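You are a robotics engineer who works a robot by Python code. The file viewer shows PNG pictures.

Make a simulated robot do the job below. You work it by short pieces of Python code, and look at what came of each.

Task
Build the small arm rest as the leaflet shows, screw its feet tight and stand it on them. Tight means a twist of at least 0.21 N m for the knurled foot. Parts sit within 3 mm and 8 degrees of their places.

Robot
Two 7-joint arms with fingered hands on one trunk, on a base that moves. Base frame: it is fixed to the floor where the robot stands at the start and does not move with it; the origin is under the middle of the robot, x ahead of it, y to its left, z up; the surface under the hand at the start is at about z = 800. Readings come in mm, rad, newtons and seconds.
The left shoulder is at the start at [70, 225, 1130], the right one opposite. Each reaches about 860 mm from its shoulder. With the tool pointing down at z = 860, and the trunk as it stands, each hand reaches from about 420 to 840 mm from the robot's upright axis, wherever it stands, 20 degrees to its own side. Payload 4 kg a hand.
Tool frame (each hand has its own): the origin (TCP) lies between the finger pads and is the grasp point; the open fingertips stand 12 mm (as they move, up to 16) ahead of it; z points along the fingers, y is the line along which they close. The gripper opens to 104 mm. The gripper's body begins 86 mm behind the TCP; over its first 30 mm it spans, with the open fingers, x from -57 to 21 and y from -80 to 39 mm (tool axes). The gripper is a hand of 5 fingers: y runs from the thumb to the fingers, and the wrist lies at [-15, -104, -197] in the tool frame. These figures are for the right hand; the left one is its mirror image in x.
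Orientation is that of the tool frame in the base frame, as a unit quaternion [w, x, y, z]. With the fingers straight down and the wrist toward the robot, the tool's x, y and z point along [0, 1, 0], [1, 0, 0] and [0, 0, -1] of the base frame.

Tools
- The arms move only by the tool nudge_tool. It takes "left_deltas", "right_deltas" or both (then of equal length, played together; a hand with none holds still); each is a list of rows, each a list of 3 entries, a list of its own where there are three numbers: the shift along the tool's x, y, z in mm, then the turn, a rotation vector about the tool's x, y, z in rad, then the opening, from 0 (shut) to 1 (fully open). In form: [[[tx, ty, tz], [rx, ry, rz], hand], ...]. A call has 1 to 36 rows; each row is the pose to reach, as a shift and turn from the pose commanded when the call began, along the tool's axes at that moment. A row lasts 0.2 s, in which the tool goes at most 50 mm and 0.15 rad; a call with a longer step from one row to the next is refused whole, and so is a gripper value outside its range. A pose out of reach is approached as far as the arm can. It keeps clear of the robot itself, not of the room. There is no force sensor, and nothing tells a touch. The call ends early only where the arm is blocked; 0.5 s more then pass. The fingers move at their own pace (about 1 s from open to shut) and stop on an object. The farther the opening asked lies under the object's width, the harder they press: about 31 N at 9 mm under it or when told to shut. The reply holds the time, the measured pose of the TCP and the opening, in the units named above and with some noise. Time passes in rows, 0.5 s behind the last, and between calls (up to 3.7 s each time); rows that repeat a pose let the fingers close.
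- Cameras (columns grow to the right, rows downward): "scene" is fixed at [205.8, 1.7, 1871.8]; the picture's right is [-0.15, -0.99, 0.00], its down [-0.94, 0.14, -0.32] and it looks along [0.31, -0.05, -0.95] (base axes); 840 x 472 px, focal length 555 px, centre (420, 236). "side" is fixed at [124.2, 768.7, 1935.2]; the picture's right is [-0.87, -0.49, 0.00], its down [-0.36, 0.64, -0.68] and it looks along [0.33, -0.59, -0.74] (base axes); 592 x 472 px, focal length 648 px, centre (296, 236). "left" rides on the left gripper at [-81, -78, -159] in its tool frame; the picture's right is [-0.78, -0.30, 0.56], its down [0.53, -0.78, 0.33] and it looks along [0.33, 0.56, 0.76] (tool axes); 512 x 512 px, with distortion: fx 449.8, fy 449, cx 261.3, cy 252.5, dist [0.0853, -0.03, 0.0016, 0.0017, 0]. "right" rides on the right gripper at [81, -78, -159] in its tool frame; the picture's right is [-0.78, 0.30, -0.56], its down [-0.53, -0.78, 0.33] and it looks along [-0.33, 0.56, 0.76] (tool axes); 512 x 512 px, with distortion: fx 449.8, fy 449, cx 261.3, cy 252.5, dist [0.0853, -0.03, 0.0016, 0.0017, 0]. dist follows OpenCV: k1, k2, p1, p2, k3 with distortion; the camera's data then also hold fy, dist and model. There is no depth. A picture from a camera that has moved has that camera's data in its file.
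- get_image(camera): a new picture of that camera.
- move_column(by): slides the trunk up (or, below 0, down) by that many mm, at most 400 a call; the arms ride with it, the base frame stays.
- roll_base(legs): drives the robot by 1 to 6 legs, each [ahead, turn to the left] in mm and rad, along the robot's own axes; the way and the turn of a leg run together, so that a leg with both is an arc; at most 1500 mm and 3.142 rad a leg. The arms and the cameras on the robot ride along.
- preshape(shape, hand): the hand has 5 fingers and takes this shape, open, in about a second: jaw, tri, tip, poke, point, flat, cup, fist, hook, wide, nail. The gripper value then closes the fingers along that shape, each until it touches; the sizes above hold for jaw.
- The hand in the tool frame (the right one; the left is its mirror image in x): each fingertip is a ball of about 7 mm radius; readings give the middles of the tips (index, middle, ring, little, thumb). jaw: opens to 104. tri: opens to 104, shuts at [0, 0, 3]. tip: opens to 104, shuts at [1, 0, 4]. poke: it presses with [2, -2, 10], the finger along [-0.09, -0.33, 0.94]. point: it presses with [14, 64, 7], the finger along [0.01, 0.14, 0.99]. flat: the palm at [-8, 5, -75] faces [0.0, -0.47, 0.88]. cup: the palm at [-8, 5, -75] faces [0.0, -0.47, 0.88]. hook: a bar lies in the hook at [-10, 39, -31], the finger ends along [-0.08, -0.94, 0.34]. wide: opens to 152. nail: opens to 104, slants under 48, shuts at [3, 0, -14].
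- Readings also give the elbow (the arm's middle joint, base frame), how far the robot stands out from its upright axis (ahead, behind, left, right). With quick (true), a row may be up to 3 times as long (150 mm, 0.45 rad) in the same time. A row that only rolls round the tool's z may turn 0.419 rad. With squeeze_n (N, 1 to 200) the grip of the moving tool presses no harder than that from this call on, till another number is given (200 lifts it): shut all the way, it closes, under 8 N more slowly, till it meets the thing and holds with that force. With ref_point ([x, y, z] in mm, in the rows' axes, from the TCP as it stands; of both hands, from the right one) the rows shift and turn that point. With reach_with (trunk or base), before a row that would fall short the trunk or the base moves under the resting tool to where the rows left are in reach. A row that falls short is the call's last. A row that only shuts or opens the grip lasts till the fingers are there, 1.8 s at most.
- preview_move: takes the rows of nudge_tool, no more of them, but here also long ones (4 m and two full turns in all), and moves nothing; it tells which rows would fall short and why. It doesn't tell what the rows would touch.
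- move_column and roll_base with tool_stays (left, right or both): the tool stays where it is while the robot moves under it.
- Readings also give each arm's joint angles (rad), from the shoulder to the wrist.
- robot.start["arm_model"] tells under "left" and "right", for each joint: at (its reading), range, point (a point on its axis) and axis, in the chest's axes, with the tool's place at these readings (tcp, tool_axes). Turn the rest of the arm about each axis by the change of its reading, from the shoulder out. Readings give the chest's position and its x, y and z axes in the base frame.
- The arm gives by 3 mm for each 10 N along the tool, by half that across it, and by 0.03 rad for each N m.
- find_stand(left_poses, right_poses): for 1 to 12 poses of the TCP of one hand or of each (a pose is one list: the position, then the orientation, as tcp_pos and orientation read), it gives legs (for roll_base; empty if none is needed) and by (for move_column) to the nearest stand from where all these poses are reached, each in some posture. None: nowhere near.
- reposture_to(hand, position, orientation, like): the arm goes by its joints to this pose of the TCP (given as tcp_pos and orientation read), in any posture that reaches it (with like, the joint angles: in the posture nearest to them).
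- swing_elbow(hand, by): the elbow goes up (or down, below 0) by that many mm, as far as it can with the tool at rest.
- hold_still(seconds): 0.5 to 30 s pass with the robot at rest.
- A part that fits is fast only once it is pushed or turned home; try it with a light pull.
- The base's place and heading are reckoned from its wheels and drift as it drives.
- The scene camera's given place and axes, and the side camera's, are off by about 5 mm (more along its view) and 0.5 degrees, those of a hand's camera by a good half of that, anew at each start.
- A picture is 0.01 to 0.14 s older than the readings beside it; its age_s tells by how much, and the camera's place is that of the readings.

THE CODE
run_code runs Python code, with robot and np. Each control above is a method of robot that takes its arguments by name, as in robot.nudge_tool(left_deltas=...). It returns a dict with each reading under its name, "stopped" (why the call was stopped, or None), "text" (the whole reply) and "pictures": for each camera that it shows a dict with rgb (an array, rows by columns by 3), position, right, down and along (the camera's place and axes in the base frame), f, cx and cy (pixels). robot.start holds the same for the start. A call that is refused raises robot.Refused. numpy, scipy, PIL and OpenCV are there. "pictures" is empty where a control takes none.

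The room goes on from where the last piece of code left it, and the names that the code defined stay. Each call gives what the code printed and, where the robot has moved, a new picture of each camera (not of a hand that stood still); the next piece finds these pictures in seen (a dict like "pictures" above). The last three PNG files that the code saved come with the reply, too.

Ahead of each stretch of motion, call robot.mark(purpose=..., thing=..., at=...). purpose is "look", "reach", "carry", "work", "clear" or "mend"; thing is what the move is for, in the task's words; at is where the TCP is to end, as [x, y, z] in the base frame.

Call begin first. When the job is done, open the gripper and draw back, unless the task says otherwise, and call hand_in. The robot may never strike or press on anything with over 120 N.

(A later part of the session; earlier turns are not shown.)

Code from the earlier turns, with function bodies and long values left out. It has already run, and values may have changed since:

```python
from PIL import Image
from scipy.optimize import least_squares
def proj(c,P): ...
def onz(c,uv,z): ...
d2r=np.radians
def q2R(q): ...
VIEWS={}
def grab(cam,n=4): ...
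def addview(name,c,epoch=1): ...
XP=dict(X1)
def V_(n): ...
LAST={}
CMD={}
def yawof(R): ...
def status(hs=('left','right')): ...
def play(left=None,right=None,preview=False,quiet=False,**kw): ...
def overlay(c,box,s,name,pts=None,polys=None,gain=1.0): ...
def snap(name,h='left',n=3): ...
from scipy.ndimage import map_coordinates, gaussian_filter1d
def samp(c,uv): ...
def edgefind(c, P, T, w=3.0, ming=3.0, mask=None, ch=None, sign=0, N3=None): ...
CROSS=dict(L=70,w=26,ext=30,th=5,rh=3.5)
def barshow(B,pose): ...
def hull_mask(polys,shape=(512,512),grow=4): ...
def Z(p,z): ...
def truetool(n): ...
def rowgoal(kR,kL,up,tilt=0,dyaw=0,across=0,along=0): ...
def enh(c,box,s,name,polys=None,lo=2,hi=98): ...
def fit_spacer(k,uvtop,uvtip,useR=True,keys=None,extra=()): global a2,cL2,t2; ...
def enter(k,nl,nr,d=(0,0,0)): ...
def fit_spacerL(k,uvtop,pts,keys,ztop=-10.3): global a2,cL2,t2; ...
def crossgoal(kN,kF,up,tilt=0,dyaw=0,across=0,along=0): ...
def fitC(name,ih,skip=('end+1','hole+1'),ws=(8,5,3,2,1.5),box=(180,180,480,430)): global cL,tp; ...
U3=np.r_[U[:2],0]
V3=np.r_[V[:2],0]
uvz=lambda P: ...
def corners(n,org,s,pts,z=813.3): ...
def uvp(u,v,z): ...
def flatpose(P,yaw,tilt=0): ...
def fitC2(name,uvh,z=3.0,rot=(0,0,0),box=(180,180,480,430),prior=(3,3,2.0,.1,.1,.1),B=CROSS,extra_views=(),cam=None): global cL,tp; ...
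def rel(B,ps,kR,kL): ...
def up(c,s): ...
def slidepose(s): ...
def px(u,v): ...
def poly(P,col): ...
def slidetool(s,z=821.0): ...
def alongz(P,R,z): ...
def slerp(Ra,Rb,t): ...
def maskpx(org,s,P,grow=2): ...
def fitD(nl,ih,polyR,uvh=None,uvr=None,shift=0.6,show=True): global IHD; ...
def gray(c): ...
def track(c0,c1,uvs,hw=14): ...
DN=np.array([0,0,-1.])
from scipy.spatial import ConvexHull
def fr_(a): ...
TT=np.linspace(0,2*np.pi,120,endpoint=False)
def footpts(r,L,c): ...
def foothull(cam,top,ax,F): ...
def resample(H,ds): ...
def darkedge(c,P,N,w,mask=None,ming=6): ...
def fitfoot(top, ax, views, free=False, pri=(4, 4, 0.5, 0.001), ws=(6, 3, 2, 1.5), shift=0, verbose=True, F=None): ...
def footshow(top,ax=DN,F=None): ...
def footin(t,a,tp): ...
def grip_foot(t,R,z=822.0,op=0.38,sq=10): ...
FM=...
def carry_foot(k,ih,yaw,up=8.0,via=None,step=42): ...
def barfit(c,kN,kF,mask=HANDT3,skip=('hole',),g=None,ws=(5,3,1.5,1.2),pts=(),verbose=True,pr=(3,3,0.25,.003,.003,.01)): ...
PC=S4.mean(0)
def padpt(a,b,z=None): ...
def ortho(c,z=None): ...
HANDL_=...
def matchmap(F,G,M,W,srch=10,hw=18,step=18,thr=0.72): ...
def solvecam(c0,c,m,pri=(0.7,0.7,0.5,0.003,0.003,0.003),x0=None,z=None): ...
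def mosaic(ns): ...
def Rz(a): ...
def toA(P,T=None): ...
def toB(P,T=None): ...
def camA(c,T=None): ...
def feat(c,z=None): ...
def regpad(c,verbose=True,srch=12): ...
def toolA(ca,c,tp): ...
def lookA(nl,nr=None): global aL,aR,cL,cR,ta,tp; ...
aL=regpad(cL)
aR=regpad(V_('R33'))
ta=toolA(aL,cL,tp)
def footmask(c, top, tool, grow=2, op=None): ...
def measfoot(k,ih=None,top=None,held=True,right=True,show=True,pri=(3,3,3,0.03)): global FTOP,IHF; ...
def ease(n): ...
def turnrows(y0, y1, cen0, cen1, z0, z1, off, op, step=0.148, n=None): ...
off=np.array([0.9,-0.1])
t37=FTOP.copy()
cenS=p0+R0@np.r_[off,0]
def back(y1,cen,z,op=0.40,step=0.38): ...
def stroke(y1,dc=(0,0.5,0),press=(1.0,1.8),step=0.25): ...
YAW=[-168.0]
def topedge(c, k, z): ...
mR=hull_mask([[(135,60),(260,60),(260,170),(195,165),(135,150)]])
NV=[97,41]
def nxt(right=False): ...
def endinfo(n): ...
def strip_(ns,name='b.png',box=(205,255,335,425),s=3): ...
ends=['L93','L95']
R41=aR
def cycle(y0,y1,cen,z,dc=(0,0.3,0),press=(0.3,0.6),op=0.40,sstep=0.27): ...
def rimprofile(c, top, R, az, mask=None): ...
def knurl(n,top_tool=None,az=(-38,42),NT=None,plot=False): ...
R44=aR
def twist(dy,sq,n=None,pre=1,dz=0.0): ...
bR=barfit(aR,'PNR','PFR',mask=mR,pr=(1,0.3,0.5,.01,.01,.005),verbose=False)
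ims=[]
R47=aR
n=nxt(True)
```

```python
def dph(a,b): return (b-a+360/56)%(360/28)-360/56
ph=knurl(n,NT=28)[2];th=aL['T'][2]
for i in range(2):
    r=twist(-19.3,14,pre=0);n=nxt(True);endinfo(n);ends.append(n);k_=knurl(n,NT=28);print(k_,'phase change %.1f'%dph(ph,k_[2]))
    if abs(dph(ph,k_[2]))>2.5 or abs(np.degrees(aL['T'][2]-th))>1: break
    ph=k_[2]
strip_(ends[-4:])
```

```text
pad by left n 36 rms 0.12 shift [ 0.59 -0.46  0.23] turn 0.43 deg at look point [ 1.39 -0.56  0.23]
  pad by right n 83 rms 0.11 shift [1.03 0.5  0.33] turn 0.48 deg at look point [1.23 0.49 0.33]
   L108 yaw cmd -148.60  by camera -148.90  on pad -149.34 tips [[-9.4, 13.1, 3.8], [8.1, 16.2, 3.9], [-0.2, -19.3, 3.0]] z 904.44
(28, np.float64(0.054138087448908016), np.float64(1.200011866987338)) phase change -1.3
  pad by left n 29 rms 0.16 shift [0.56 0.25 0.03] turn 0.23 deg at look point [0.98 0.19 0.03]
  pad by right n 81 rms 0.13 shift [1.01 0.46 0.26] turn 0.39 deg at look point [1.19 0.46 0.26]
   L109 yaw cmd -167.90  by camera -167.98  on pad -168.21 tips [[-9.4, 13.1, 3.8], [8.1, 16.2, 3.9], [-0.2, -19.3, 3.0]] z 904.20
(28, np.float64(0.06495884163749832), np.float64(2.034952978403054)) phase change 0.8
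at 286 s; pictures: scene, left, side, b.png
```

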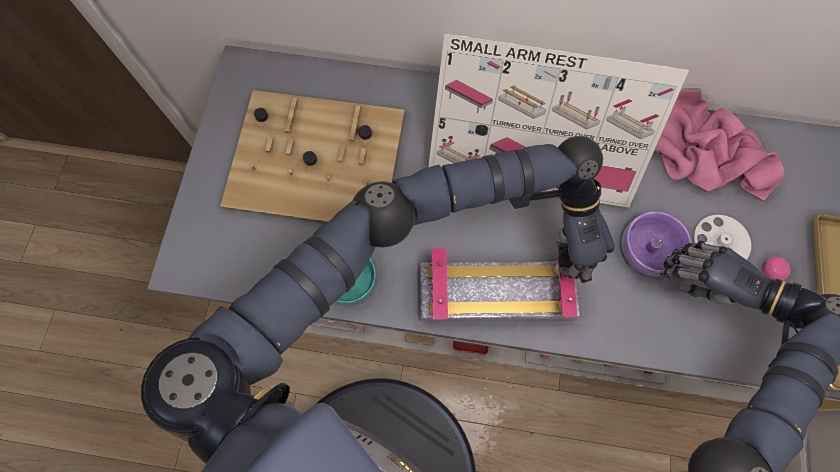

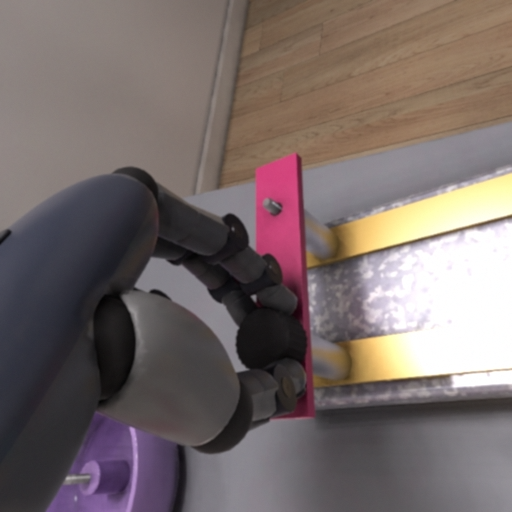

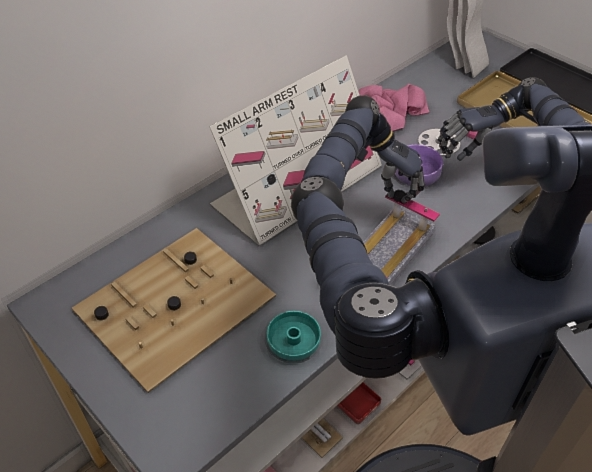

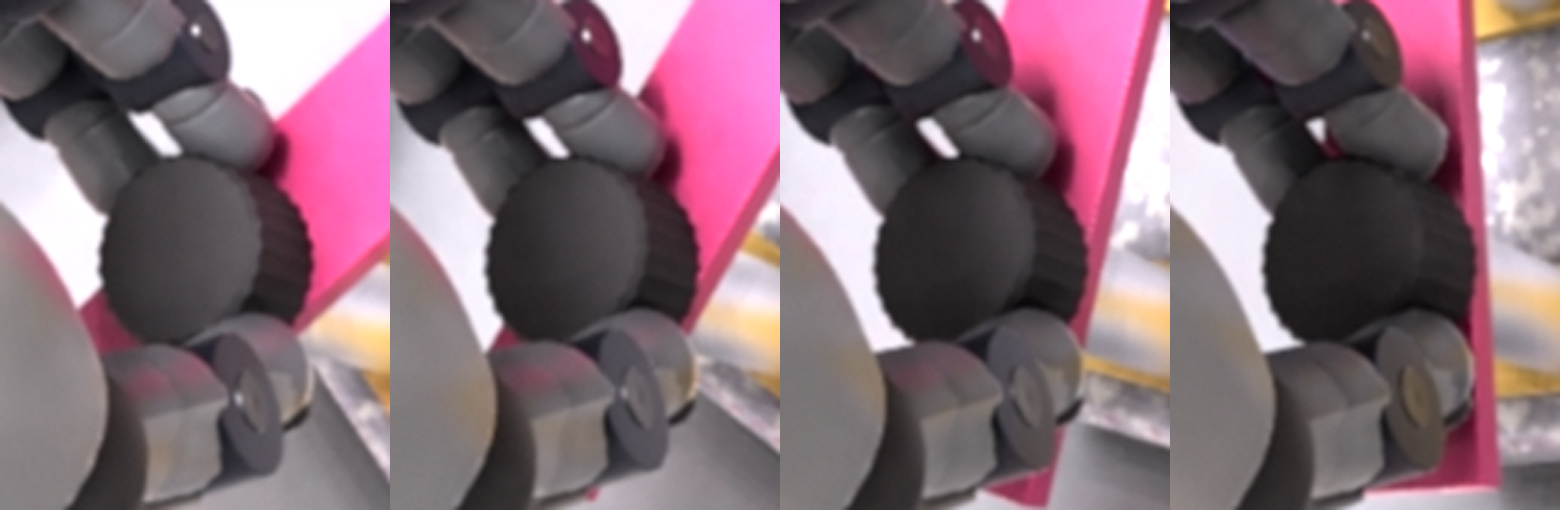

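```python
PADT=(aL['T']+aR['T'])/2
r=play(left=back(5,cenS+[0.3,0.6,0],905.4),squeeze_n=4)
n=nxt(True);print('tool',ta[0]-XP['PFR_top'],yawof(ta[1]));measfoot('PFR',top=FTOP-[0,0,.5],held=False,pri=(3,3,3,0.01));print(FTOP-t37,topedge(aR,'PFR',906.5).round(2))
bR=barfit(aR,'PNR','PFR',mask=mR,pr=(1,0.3,0.5,.01,.01,.005),verbose=False);rel(CROSS,bR,'PNR','PFR');print(knurl(n,NT=28))
ims=[]
for c in(R44,R47,aR):
    u=proj(c,Z(XP['PFR_top'],895))[0].round().astype(int);ims.append(overlay(c,(u[0]-35,u[1]-35,u[0]+45,u[1]+45),6,None,gain=2.2))
Image.fromarray(np.hstack(ims)).save('b.png')
```

```text
t 289.4 stopped None chest [79.6, 140.8, 1182.4]
left [ 447.5 -293.2  904.3] yaw 4.78 zaxis [-0.003 -0.003 -1.   ] err [-0.71 -1.51 -1.1 ] [-0.0029  0.0027 -0.0038] w 40.7 elbow [467.4, -1.1, 1119.0] q [1.372, -0.171, -1.557, 1.148, 0.813, -1.861, 2.058]
  pad by left n 83 rms 0.10 shift [ 1.99 -0.19  0.69] turn 0.40 deg at look point [ 2.11 -0.23  0.69]
  pad by right n 60 rms 0.11 shift [1.56 0.45 0.57] turn 0.35 deg at look point [1.63 0.45 0.57]
tool [-1.53 -0.54  5.73] 4.443747098567548
 foot [ 446.26 -292.62  906.53] axis [ 0.   -0.01 -1.  ]  [(62, 0.09, 0.33), (20, -0.12, 0.35)] sd [0.09 0.1  0.11 0.01 0.01] shift []
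  foot in hand [ 0.49  1.3  -1.52] axis [-0.01  0.    1.  ]
  bottom centre minus stud tip [-0.26 -0.11 -8.85]  gap to bar -0.47
[-0.11 -0.02 -3.86] [   nan    nan    nan 906.7  906.5  906.4  906.3  906.2  906.21 906.21 906.21 906.3 ]
across,along,up  PFR [ 0.06 -0.22 -8.64] PNR [-0.06 -0.13 -7.9 ] roll 0.49
(28, np.float64(0.09805958120633161), np.float64(9.302051375438719))
at 289 s; pictures: scene, left, side, a.png, b.png
```

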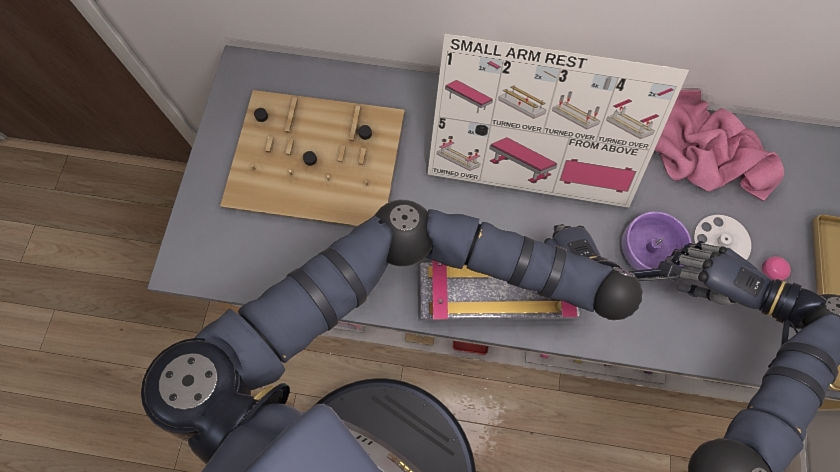

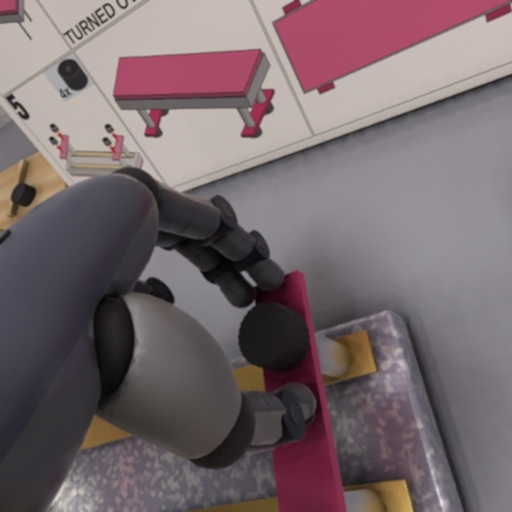

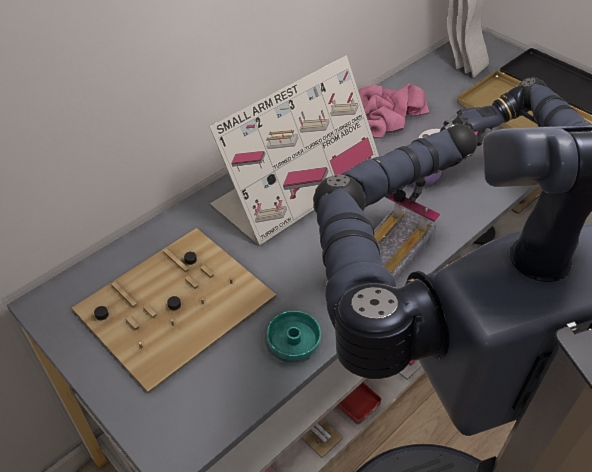

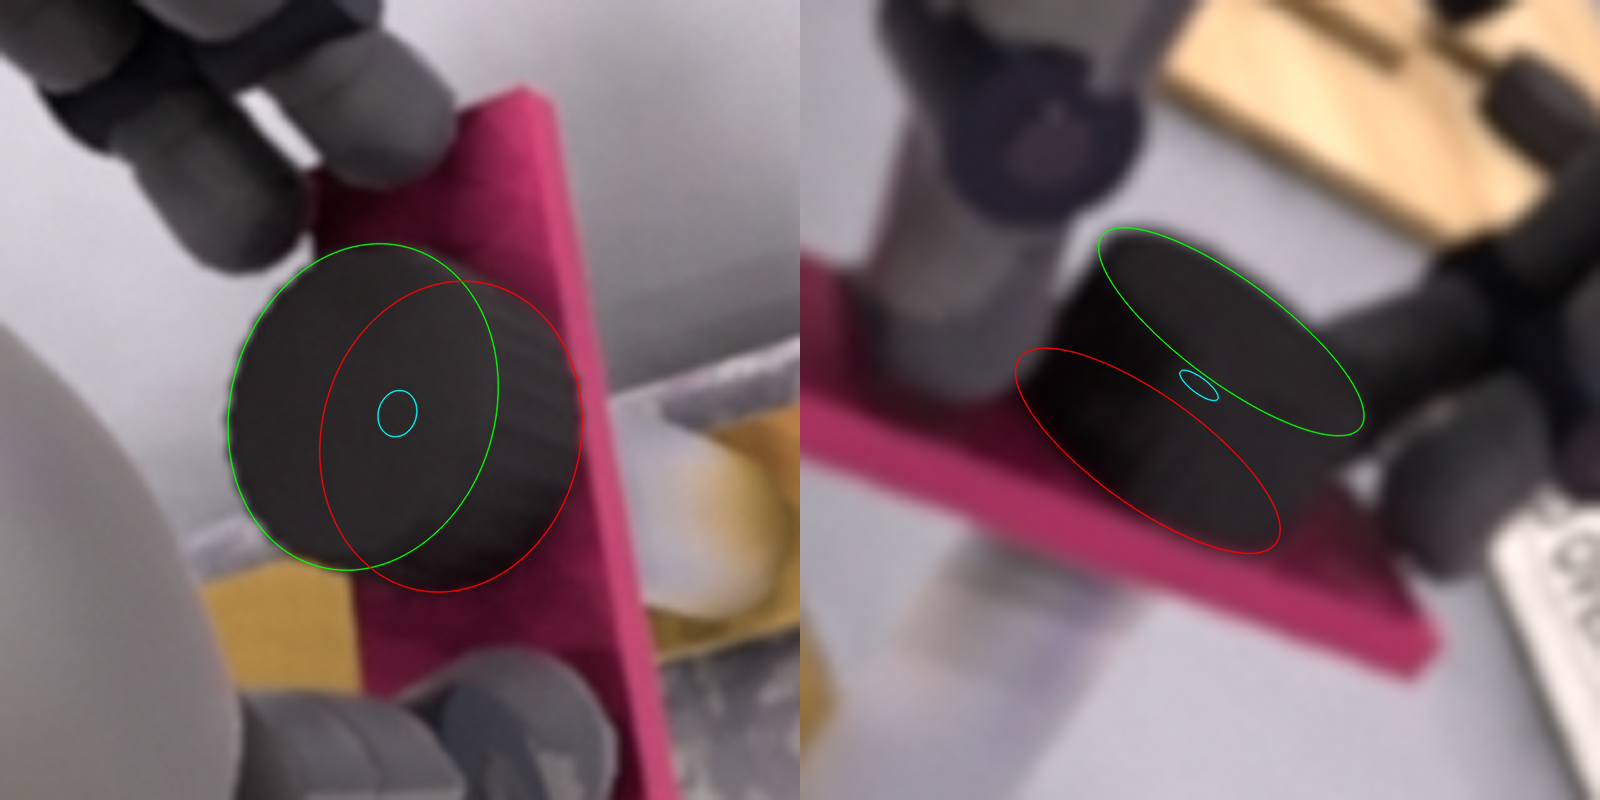

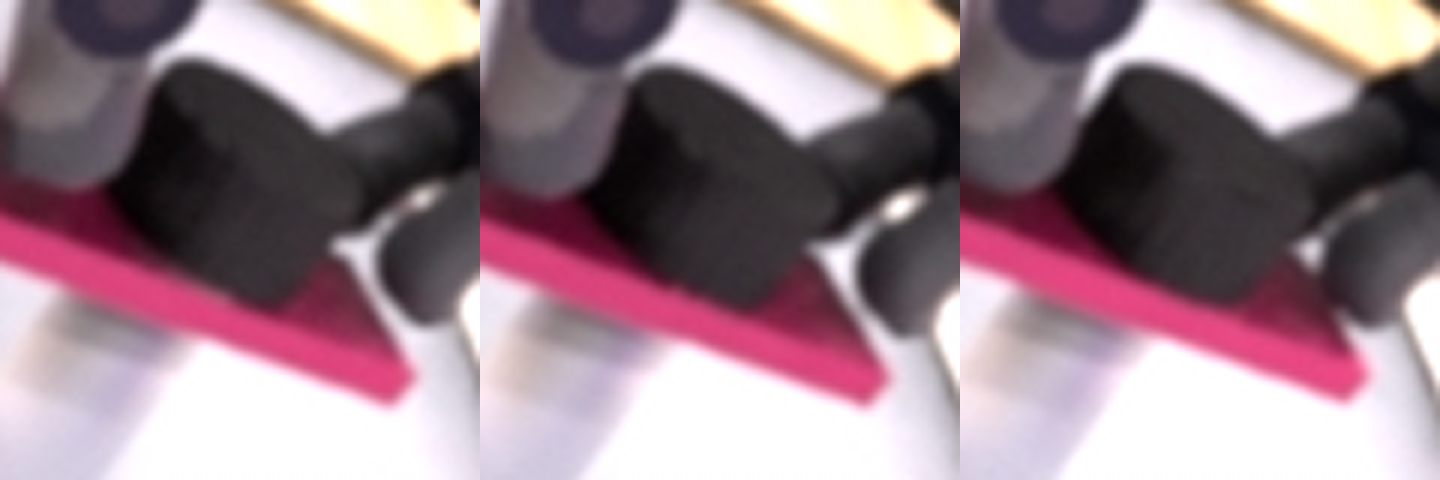

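```python
def rimprofile(c,top,R,az,mask=None):
    N=np.cos(az)[:,None]*R[:,0]+np.sin(az)[:,None]*R[:,1];rs=np.arange(11.0,17.01,0.04);P=top+[0,0,-0.9]+N[:,None,:]*rs[None,:,None]
    u=proj(c,P.reshape(-1,3)).reshape(len(az),len(rs),2);I=samp(c,u).max(2);g=gaussian_filter1d(I,4,axis=1,order=1,mode='nearest');g[:,:25]=0;g[:,-25:]=0
    i=g.argmax(1);i=np.clip(i,25,len(rs)-26);k=np.arange(len(az));lo=I[k,i-22];hi=I[k,i+22];e=[]
    for j in k:
        seg=I[j,i[j]-22:i[j]+23];e.append(rs[i[j]+22]-np.clip((seg-lo[j])/max(hi[j]-lo[j],1),0,1).sum()*0.04)
    return np.array(e),hi-lo
def knurl(n,top_tool=None,az=(-42,28),NT=28):
    c=V_(n);p,R=truetool(n)
    t,a=fitfoot(p+R@(top_tool if top_tool is not None else np.array([1.0,0.2,-1.5])),DN,[(c,FM,0.3)],pri=(3,3,0.2,0.001),verbose=False,ws=(4,2))
    A=d2r(np.arange(*az,0.5));e,ct=rimprofile(c,t,R,A);w=np.clip((ct-15)/30,0,1)*np.hanning(len(A)+20)[10:-10]**0.5
    B=np.c_[np.cos(NT*A),np.sin(NT*A),np.ones(len(A)),A,A**2,A**3]
    for it in range(4):
        s=np.linalg.lstsq(B*w[:,None],e*w,rcond=None)[0];w=w*np.minimum(1,0.15/np.maximum(np.abs(e-B@s),1e-3))**0.5
    return NT,round(float(np.hypot(*s[:2])),3),round(float((np.degrees(np.arctan2(s[1],s[0]))/NT)%(360/NT)),2)
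print([(n,knurl(n)[1:]) for n in ['L103','L104','L105','L106','L107','L108','L109','L110']])
PADT=(aL['T']+aR['T'])/2;R52=aR
r=play(left=stroke(-72,dc=(0.0,0.2,0),press=(0.0,0.1)),squeeze_n=4,quiet=True);n=nxt(True);endinfo(n);ends.append(n);print(knurl(n))
ph=knurl(n)[2];th=aL['T'][2]
for i in range(3):
    r=twist(-19.3,14,pre=int(i==0));n=nxt(True);endinfo(n);ends.append(n);k_=knurl(n);print(k_,'phase change %.1f'%dph(ph,k_[2]))
    if abs(dph(ph,k_[2]))>2.5 or abs(np.degrees(aL['T'][2]-th))>1: break
    ph=k_[2]
strip_(ends[-4:])
```

```text
[('L103', (0.145, 7.35)), ('L104', (0.142, 6.68)), ('L105', (0.117, 9.92)), ('L106', (0.157, 2.1)), ('L107', (0.135, 3.03)), ('L108', (0.124, 3.24)), ('L109', (0.129, 3.63)), ('L110', (0.13, 9.87))]
  pad by left n 32 rms 0.11 shift [-1.08 -0.28  0.63] turn -0.23 deg at look point [-1.38 -0.24  0.63]
  pad by right n 80 rms 0.12 shift [-0.41  0.62  0.34] turn -0.33 deg at look point [-0.54  0.62  0.34]
   L111 yaw cmd -72.00  by camera -72.04  on pad -71.81 tips [[-9.9, 17.5, 3.9], [8.1, 15.1, 2.9], [-1.2, -20.4, 3.0]] z 904.75
(28, 0.053, 2.14)
  pad by left n 45 rms 0.13 shift [-1.41  0.32  0.39] turn -0.31 deg at look point [-1.83  0.37  0.39]
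  pad by right n 82 rms 0.13 shift [-0.31  0.9   0.33] turn -0.32 deg at look point [-0.41  0.9   0.33]
   L112 yaw cmd -91.30  by camera -91.14  on pad -90.83 tips [[-8.2, 17.2, 4.5], [9.2, 15.0, 2.8], [-1.3, -19.8, 3.1]] z 903.95
(28, 0.077, 3.41) phase change 1.3
  pad by left n 38 rms 0.18 shift [-0.31  1.28  0.54] turn -0.52 deg at look point [-1.12  1.36  0.54]
  pad by right n 81 rms 0.11 shift [0.06 2.47 0.25] turn -0.47 deg at look point [-0.17  2.48  0.25]
   L113 yaw cmd -110.60  by camera -110.48  on pad -109.97 tips [[-8.2, 16.2, 5.0], [9.1, 14.1, 2.5], [-1.2, -18.1, 3.7]] z 904.14
(28, 0.283, 9.73) phase change 6.3
at 295 s; pictures: scene, left, side, b.png
```

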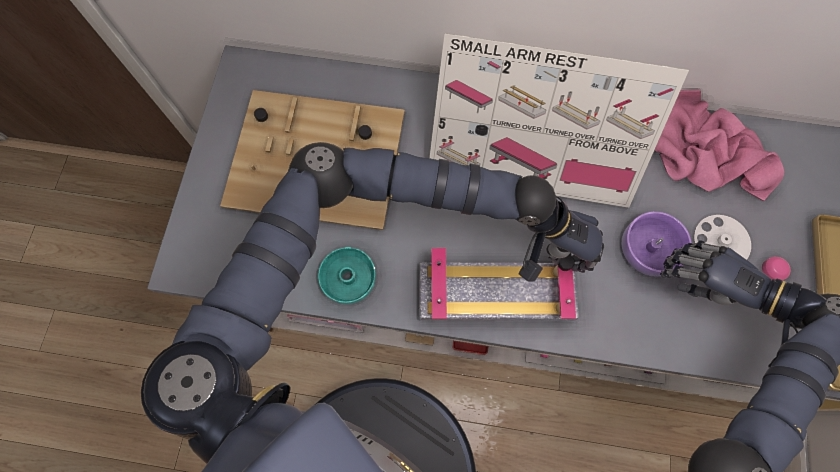

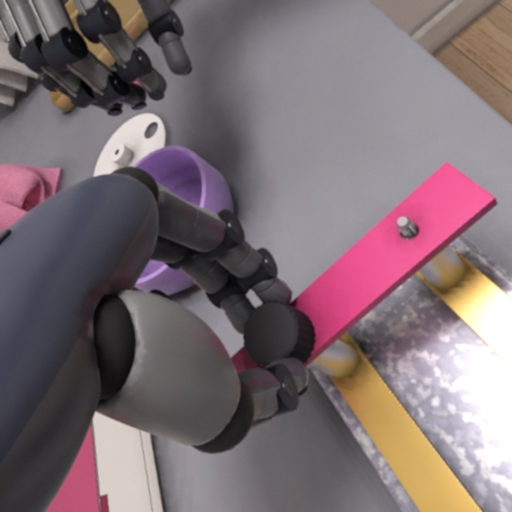

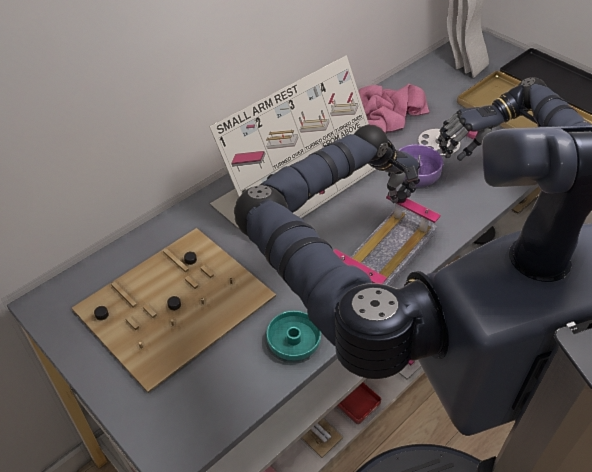

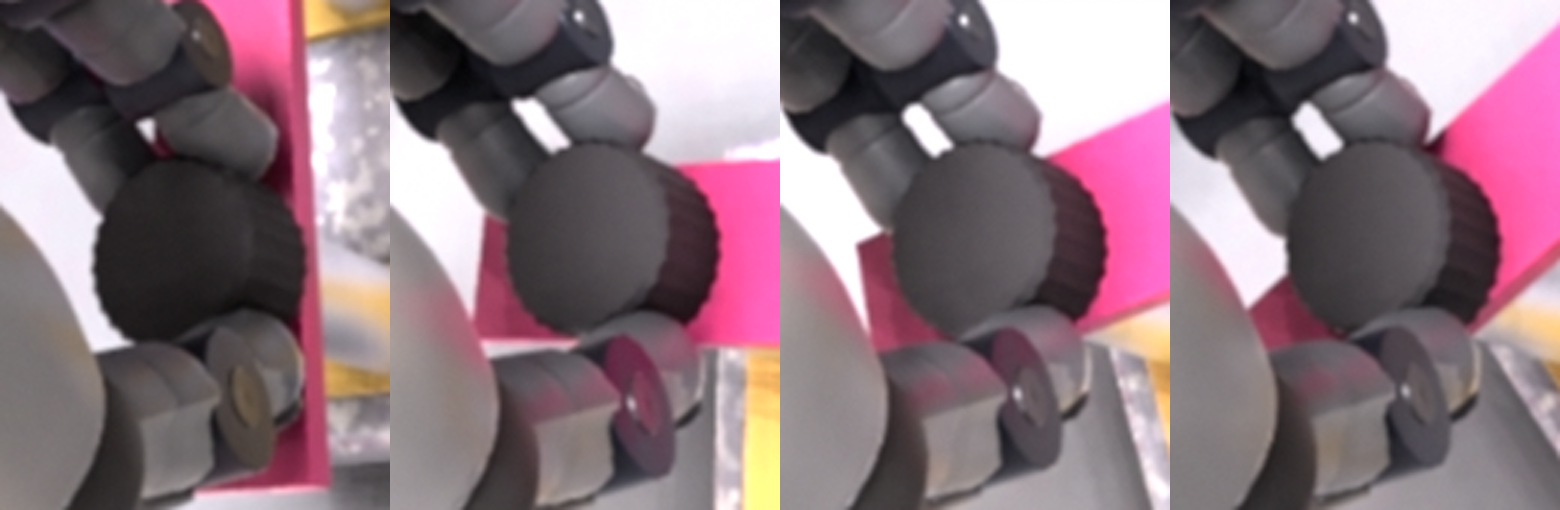

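```python
AV={}
def aview(n):
    if n not in AV:
        c=V_(n);a=regpad(c,verbose=False);AV[n]=(a,toolA(a,c,truetool(n)))
    return AV[n]
def knurlA(n,k,ztop=906.3,NT=28,verbose=True):
    # knurl angle in the pad's frame (deg, anticlockwise from above, modulo one tooth), from both rims
    a,(p,R)=aview(n);S=Z(XP[k+'_top'],ztop);mk=footmask_(a,(p,R),VIEWS[n]['tips'])
    t,_=fitfoot(S,DN,[(a,mk,0.3)],pri=(1.5,1.5,0.05,0.001),verbose=False,ws=(4,2));d=t-a['position'];ph=np.arctan2(d[1],d[0]);out=[]
    for z,c0 in((0,ph),(-14.2,ph+np.pi)):
        A=c0+d2r(np.arange(-65,65,0.5));e,ct=rimprofile(a,t+[0,0,z],np.eye(3),A)
        ok=mk(proj(a,t+[0,0,z-.9]+15*np.c_[np.cos(A),np.sin(A),0*A]))&(np.abs(e-13.75)<0.9);w=np.clip((ct-15)/40,0,1)*ok;x=A-c0
        if (w>0.2).sum()<50: out.append((np.nan,0,0));continue
        B=np.c_[np.cos(NT*A),np.sin(NT*A),np.ones(len(A)),x,x**2]
        for it in range(3):
            s=np.linalg.lstsq(B*w[:,None],e*w,rcond=None)[0];w=w*np.minimum(1,0.2/np.maximum(np.abs(e-B@s),1e-3))**0.5
        out.append((round(float((np.degrees(np.arctan2(s[1],s[0]))/NT)%(360/NT)),1),round(float(np.hypot(*s[:2])),2),int((w>0.2).sum())))
    ih=R.T@(t-p)
    if verbose: print('  ',n,'hand on pad %.1f'%yawof(R),'knurl',out,'foot in hand',ih.round(1),'off stud',(t-S)[:2].round(2))
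    return out
def footmask_(c,tool,tips,grow=1):
    p,R=tool;polys=[]
    for i,(rad,bk) in zip((0,1,4),((8,[0,14,-22]),(8,[0,14,-22]),(11,[0,-8,-26]))):
        T=p+R@np.array(tips[i]);B=T+R@np.array(bk,float)
        pts=np.vstack([proj(c,X+rad*(np.outer(np.cos(TT[::6]),c['right'])+np.outer(np.sin(TT[::6]),c['down']))) for X in(T,B)]);polys.append(pts[ConvexHull(pts).vertices])
    return hull_mask(polys,grow=grow)
for n in ['L106','L107','L108','L109','L110','L111','L112','L113']: knurlA(n,'PFR')
```

```text
L106 hand on pad -110.8 knurl [(3.3, 0.16, 123), (3.1, 0.13, 149)] foot in hand [ 1.2 -0.5 -1.7] off stud [-0.32  0.22]
   L107 hand on pad -129.8 knurl [(9.1, 0.15, 109), (9.0, 0.12, 139)] foot in hand [ 1.9 -0.3 -1.5] off stud [-0.23 -0.17]
   L108 hand on pad -149.3 knurl [(2.2, 0.12, 113), (1.5, 0.12, 145)] foot in hand [ 2.  -0.3 -1.9] off stud [-0.38  0.06]
   L109 hand on pad -168.2 knurl [(7.9, 0.14, 120), (8.8, 0.11, 138)] foot in hand [ 2.1 -0.5 -2.1] off stud [-0.4   0.07]
   L110 hand on pad 4.4 knurl [(7.9, 0.13, 177), (9.5, 0.13, 162)] foot in hand [ 0.6  1.4 -1.3] off stud [-0.2   0.13]
   L111 hand on pad -71.8 knurl [(0.9, 0.11, 95), (1.9, 0.13, 170)] foot in hand [-1.9  0.1 -1.5] off stud [-0.3   0.04]
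   L112 hand on pad -90.8 knurl [(8.9, 0.11, 88), (10.8, 0.13, 165)] foot in hand [-1.8  0.  -2.4] off stud [-0.42  0.11]
   L113 hand on pad -110.0 knurl [(12.2, 0.16, 53), (12.0, 0.13, 161)] foot in hand [-2.4 -0.1 -2.1] off stud [-0.2  0.2]
at 295 s; pictures: none, as the robot has not moved
```

```python
PADT=(aL['T']+aR['T'])/2
r=twist(-19.3,24,pre=2);n=nxt(True);endinfo(n);ends.append(n);AV[n]=(aL,ta);knurlA(n,'PFR');strip_(ends[-4:]);status(['left'])
```

```text
pad by left n 31 rms 0.14 shift [0.07 2.37 0.13] turn -0.58 deg at look point [-0.98  2.49  0.13]
  pad by right n 78 rms 0.12 shift [0.64 2.54 0.3 ] turn -0.54 deg at look point [0.4  2.55 0.3 ]
   L114 yaw cmd -129.90  by camera -129.57  on pad -128.99 tips [[-8.7, 16.3, 4.5], [8.7, 13.0, 4.0], [-1.2, -18.1, 3.7]] z 903.98
   L114 hand on pad -129.0 knurl [(8.0, 0.13, 63), (7.9, 0.13, 163)] foot in hand [-2.5 -0.  -2.3] off stud [-0.32  0.14]
t 296.1 stopped None chest [79.0, 140.7, 1180.9]
left [ 448.6 -292.3  905.7] yaw -129.52 zaxis [-0.003 -0.001 -1.   ] err [ 1.32 -2.2   0.4 ] [-0.0012  0.0026  0.0067] w 15.5 elbow [552.9, 88.6, 1113.7] q [1.361, 0.209, -1.484, 1.215, 1.744, -0.997, -0.656]
at 296 s; pictures: scene, left, side, b.png
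```

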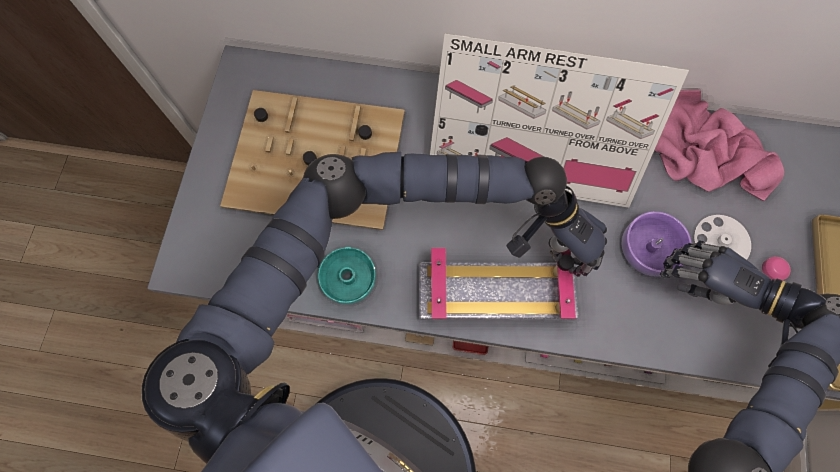

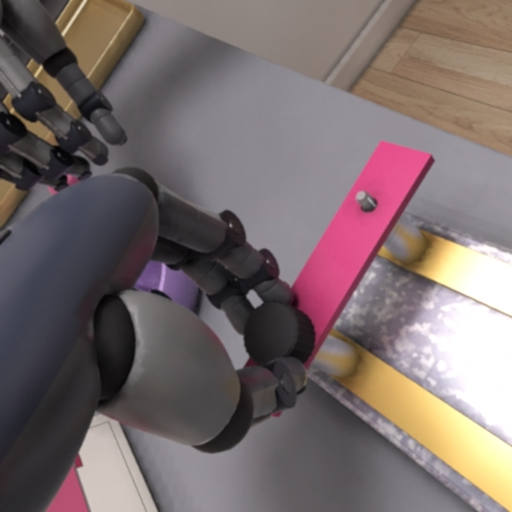

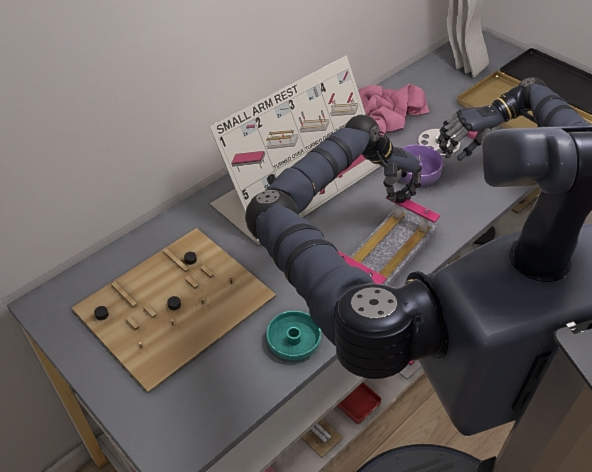

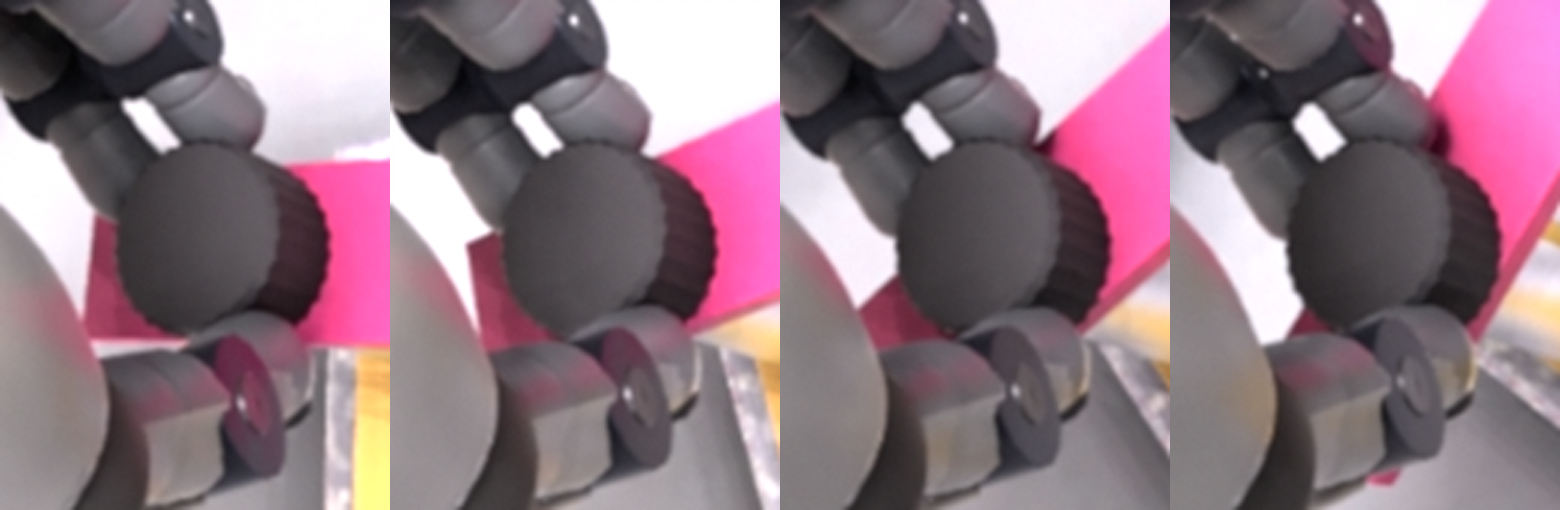

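```python
PADT=(aL['T']+aR['T'])/2
r=twist(-9,31,pre=2,n=2);n=nxt(True);endinfo(n);ends.append(n);AV[n]=(aL,ta);knurlA(n,'PFR');strip_(ends[-4:]);status(['left'])
```

```text
regpad: too few matches left 0
  regpad: too few matches right 0
   L115 yaw cmd -138.90  by camera -138.91  on pad -138.35 tips [[-9.4, 12.4, 3.7], [8.5, 1.1, -2.6], [0.8, -5.1, -0.4]] z 905.09
   L115 hand on pad -138.3 knurl [(nan, 0, 0), (nan, 0, 0)] foot in hand [-2.5 -0.8 -1.2] off stud [0.33 1.  ]
t 297.8 stopped None chest [79.7, 141.8, 1183.3]
left [ 448.8 -292.3  906. ] yaw -138.77 zaxis [-0.002 -0.004 -1.   ] err [ 1.44 -2.31  0.7 ] [-0.0036  0.0017  0.0022] w 9.6 elbow [544.0, 73.8, 1114.8] q [1.351, 0.162, -1.454, 1.11, 1.829, -1.096, -0.89]
at 298 s; pictures: scene, left, side, b.png
```

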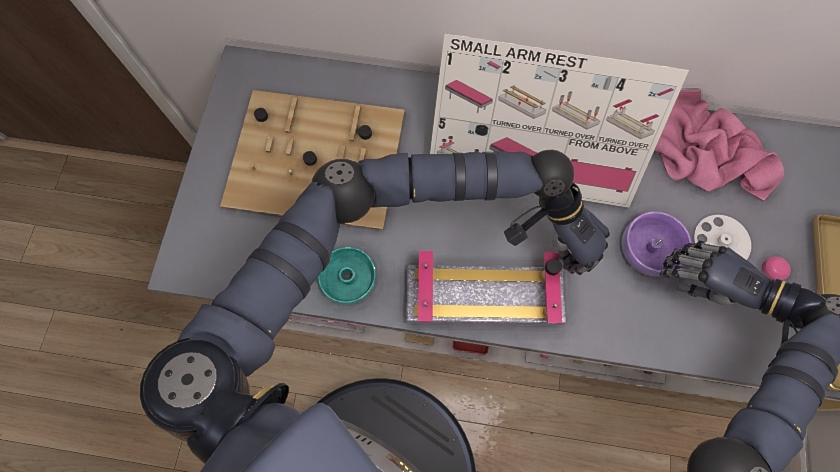

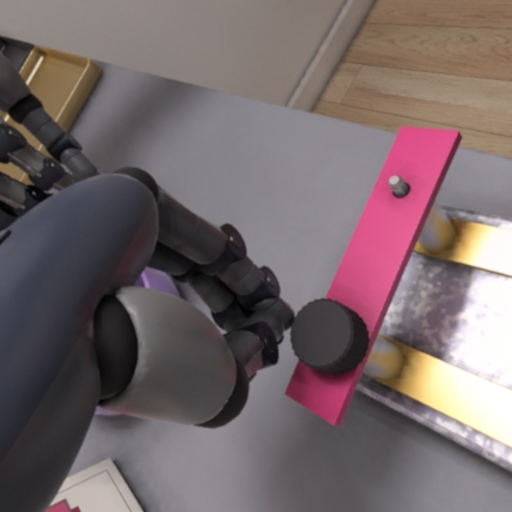

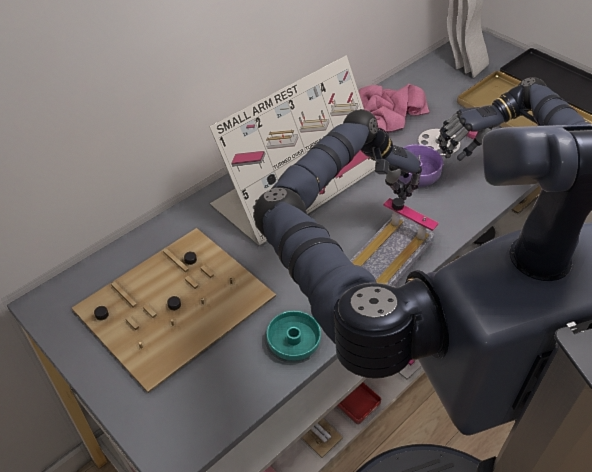

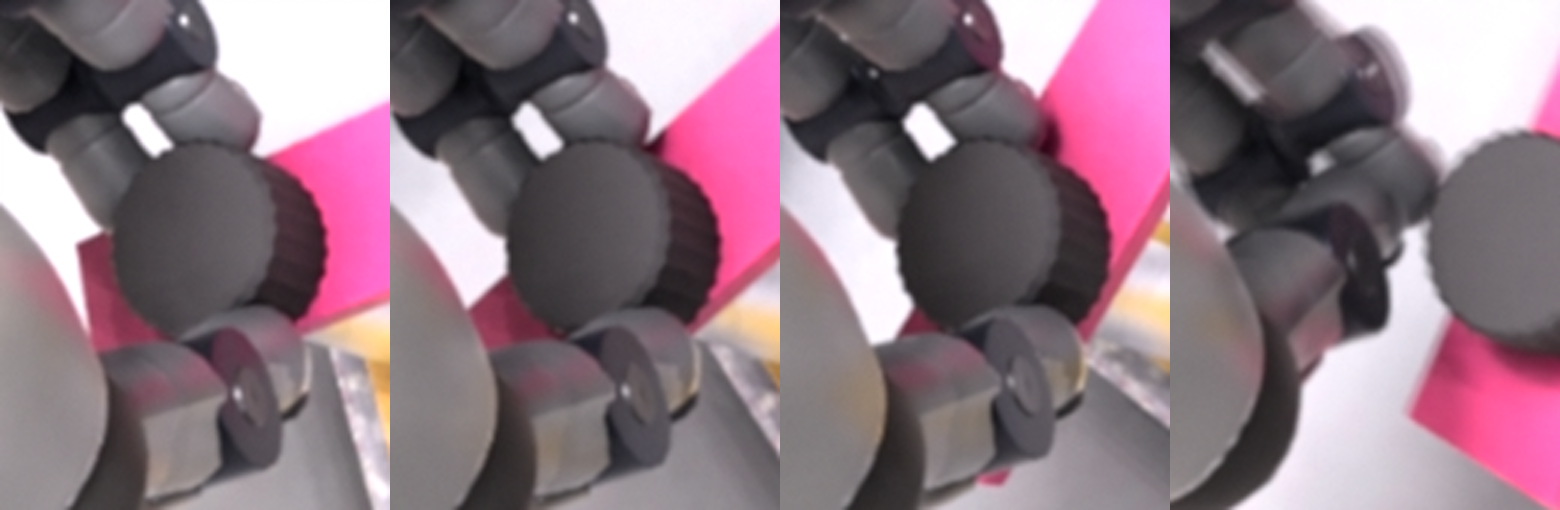

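```python
snap('L116');cL=V_('L116');tp=truetool('L116')
f_=onz(cL,(323,334),906.3);s_=onz(cL,(394.5,181),899.2);print(f_,s_,np.linalg.norm((f_-s_)[:2]))
d0=XP['PFR_top']-XP['PNR_top'];th=np.arctan2(*(f_-s_)[1::-1])-np.arctan2(d0[1],d0[0]);d=s_-PC-Rz(th)@(XP['PNR_top']-PC);PADT=np.array([d[0],d[1],th]);print(PADT[:2],np.degrees(th))
aL=regpad(cL,srch=16);PADT=aL['T'];NV[0]=117
n=nxt(True);AV[n]=(aL,ta);PADT=(aL['T']+aR['T'])/2;knurlA(n,'PFR')
print('pad corners u,v',[uvz(toB(padpt(a,b)))[:2].tolist() for a in(150,-150) for b in(55,-55)],'bowl',uvz(np.array([497,112,0])))
print({k:toB(XP[k+'_top']).round(1).tolist() for k in('PFL','PNL','PFR','PNR')})
sc=grab('scene',4);addview('S10',sc,0);cs=V_('S10')
def asmshow():
    P=[padpt(np.array([150,150,-150,-150,150.]),np.array([55,-55,-55,55,55.]))]+barshow(CROSS,rowgoal('PNR','PFR',-8.3))[:1]+barshow(CROSS,rowgoal('PNL','PFL',-8.3))[:1]
    return [np.array([toB(q) for q in (p[0] if isinstance(p,tuple) else p)]) for p in P]
overlay(cs,(300,200,640,360),4,'a.png',polys=asmshow())
```

```text
[ 440.56 -265.83  906.3 ] [ 371.61 -256.42  899.2 ] 69.58937099530057
[-5.05 26.84] -0.2074061653738967
  pad by left n 14 rms 0.08 shift [-3.31 25.54  0.32] turn -1.30 deg at look point [-5.76 25.84  0.32]
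  pad by left n 14 rms 0.08 shift [-3.22 25.52  0.31] turn -1.35 deg at look point [-5.76 25.83  0.31]
  pad by right n 61 rms 0.13 shift [-2.89 27.05  0.59] turn -1.28 deg at look point [-4.08 27.15  0.59]
   L117 hand on pad -137.6 knurl [(2.2, 0.15, 84), (1.8, 0.14, 255)] foot in hand [-23.1 -11.   -1.6] off stud [-0.23  0.4 ]
pad corners u,v [[123.6, 372.8], [139.2, 481.7], [-173.3, 415.4], [-157.7, 524.2]] bowl [252.7 442.3   0. ]
{'PFL': [476.3, -39.5, 899.2], 'PNL': [407.1, -28.7, 899.2], 'PFR': [440.7, -266.8, 899.3], 'PNR': [371.5, -256.0, 899.2]}
at 298 s; pictures: a.png
```

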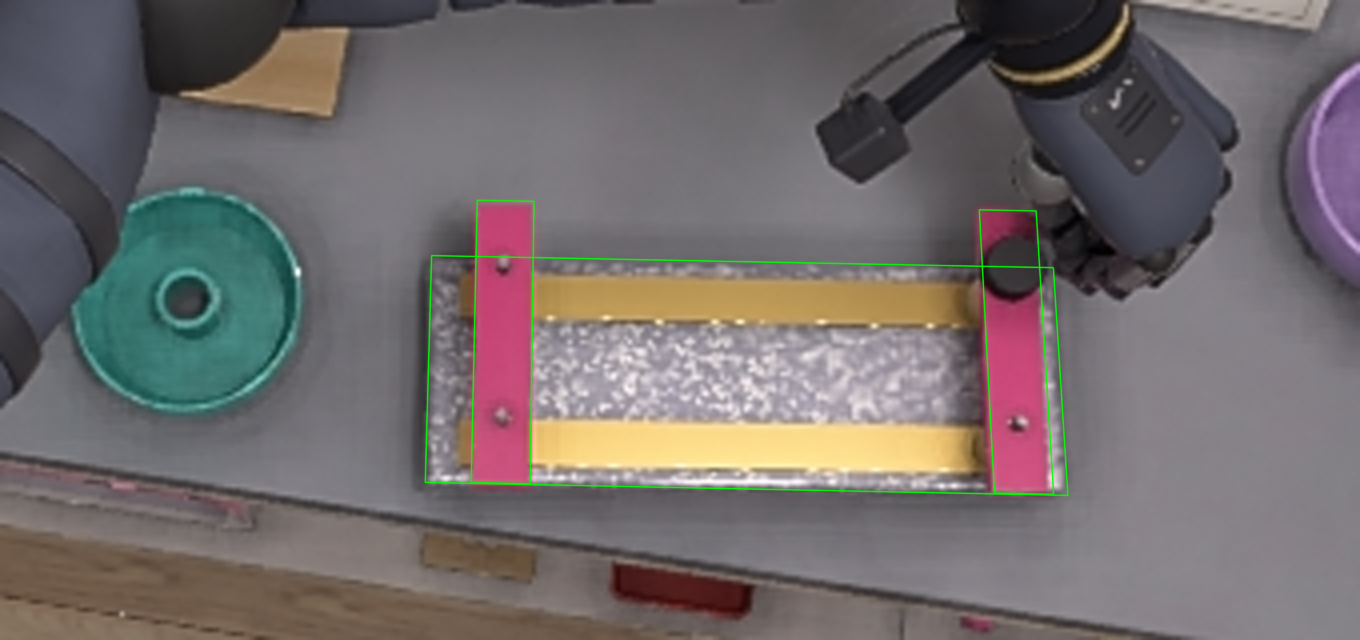

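```python
def edgeyaw(c,show=False,us=np.arange(-560,260,8.)):
    # how far the view's idea of the table edge is turned from U (deg), and its v
    v0,sl=357.0,0.0
    for w in(9,4,2):
        P=np.array([uvp(u,v0+sl*u,798.5) for u in us]);d=P-c['position'];ok=(d@c['along'])/np.linalg.norm(d,axis=1)>0.75
        if ok.sum()<8: return None
        P=P[ok];i,uv,nn=edgefind(c,P,np.tile(U3,(len(P),1)),w=w,ming=2.5,mask=HANDL_ if c['cam']=='left' else None,ch=(1,0,-1))
        if len(i)<8: return None
        Q=np.array([onz(c,q,798.5) for q in uv]);uu=Q@U3;vv=Q@V3
        s=least_squares(lambda x:vv-x[0]-x[1]*uu,[v0,sl],loss='cauchy',f_scale=0.3*w/2,x_scale=[1,.003]);v0,sl=s.x
    e=vv-v0-sl*uu;g=np.abs(e)<0.6
    if show: overlay(c,(0,0,512,512),2,'a.png',polys=[Q[g]])
    return np.degrees(-sl),v0,int(g.sum()),round(float(np.ptp(uu[g]))),round(float(e[g].std()),2)
for n in ['L90','L91','L93','L95','L97','L98','L100','L101','L103','L104','L106','L107','L108','L109','L111','L112','L113','L114','L115','L117']:
    c=V_(n);o=edgeyaw(c,n=='L114');tt=truetool(n);cy=yawof(VIEWS[n]['cmd'][1]);rd=VIEWS[n]['rd'];ry=yawof(q2R(rd['left_orientation'])) if 'left_orientation' in rd else np.nan
    print(n,'cmd %.1f'%cy,'reading lag %.2f'%(ry-cy),'camera lag %.2f'%(yawof(tt[1])-cy),None if o is None else ('edge %.2f -> lag %.2f'%(o[0],yawof(tt[1])-cy-o[0]),round(o[1],1),o[2:]))
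```

```text
L90 cmd -90.0 reading lag 0.23 camera lag 0.14 None
L91 cmd -165.0 reading lag -0.14 camera lag -0.14 ('edge 0.47 -> lag -0.61', np.float64(361.5), (25, 240, 0.1))
L93 cmd -168.0 reading lag 0.09 camera lag 0.06 ('edge 0.31 -> lag -0.25', np.float64(362.2), (22, 208, 0.11))
L95 cmd -168.0 reading lag 0.18 camera lag 0.07 ('edge 0.51 -> lag -0.43', np.float64(362.3), (21, 208, 0.08))
L97 cmd -168.0 reading lag 0.09 camera lag -0.03 ('edge 0.35 -> lag -0.38', np.float64(361.5), (21, 208, 0.09))
L98 cmd -168.0 reading lag -0.07 camera lag -0.04 ('edge 0.41 -> lag -0.46', np.float64(362.5), (21, 208, 0.06))
L100 cmd -168.0 reading lag -0.39 camera lag -0.38 ('edge 0.34 -> lag -0.71', np.float64(362.5), (21, 208, 0.08))
L101 cmd -168.0 reading lag 0.02 camera lag -0.04 ('edge 0.41 -> lag -0.45', np.float64(361.9), (22, 208, 0.08))
L103 cmd -145.0 reading lag 0.08 camera lag 0.04 ('edge 0.45 -> lag -0.41', np.float64(362.0), (54, 432, 0.2))
L104 cmd -164.3 reading lag -0.27 camera lag -0.32 ('edge 0.27 -> lag -0.59', np.float64(362.0), (27, 248, 0.13))
L106 cmd -110.0 reading lag -0.28 camera lag -0.35 None
L107 cmd -129.3 reading lag 0.15 camera lag 0.02 ('edge 0.42 -> lag -0.40', np.float64(361.1), (50, 392, 0.19))
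L108 cmd -148.6 reading lag -0.22 camera lag -0.30 ('edge 0.45 -> lag -0.75', np.float64(361.5), (55, 440, 0.2))
L109 cmd -167.9 reading lag -0.01 camera lag -0.08 ('edge 0.34 -> lag -0.42', np.float64(362.0), (21, 208, 0.08))
L111 cmd -72.0 reading lag -0.05 camera lag -0.04 None
L112 cmd -91.3 reading lag 0.27 camera lag 0.16 None
L113 cmd -110.6 reading lag 0.09 camera lag 0.12 None
L114 cmd -129.9 reading lag 0.38 camera lag 0.33 ('edge 0.43 -> lag -0.10', np.float64(361.5), (49, 392, 0.15))
L115 cmd -138.9 reading lag 0.13 camera lag -0.01 ('edge 0.37 -> lag -0.38', np.float64(362.2), (46, 416, 0.17))
L117 cmd -138.9 reading lag 0.13 camera lag -0.01 ('edge 0.33 -> lag -0.34', np.float64(362.4), (48, 416, 0.19))
at 298 s; pictures: a.png
```

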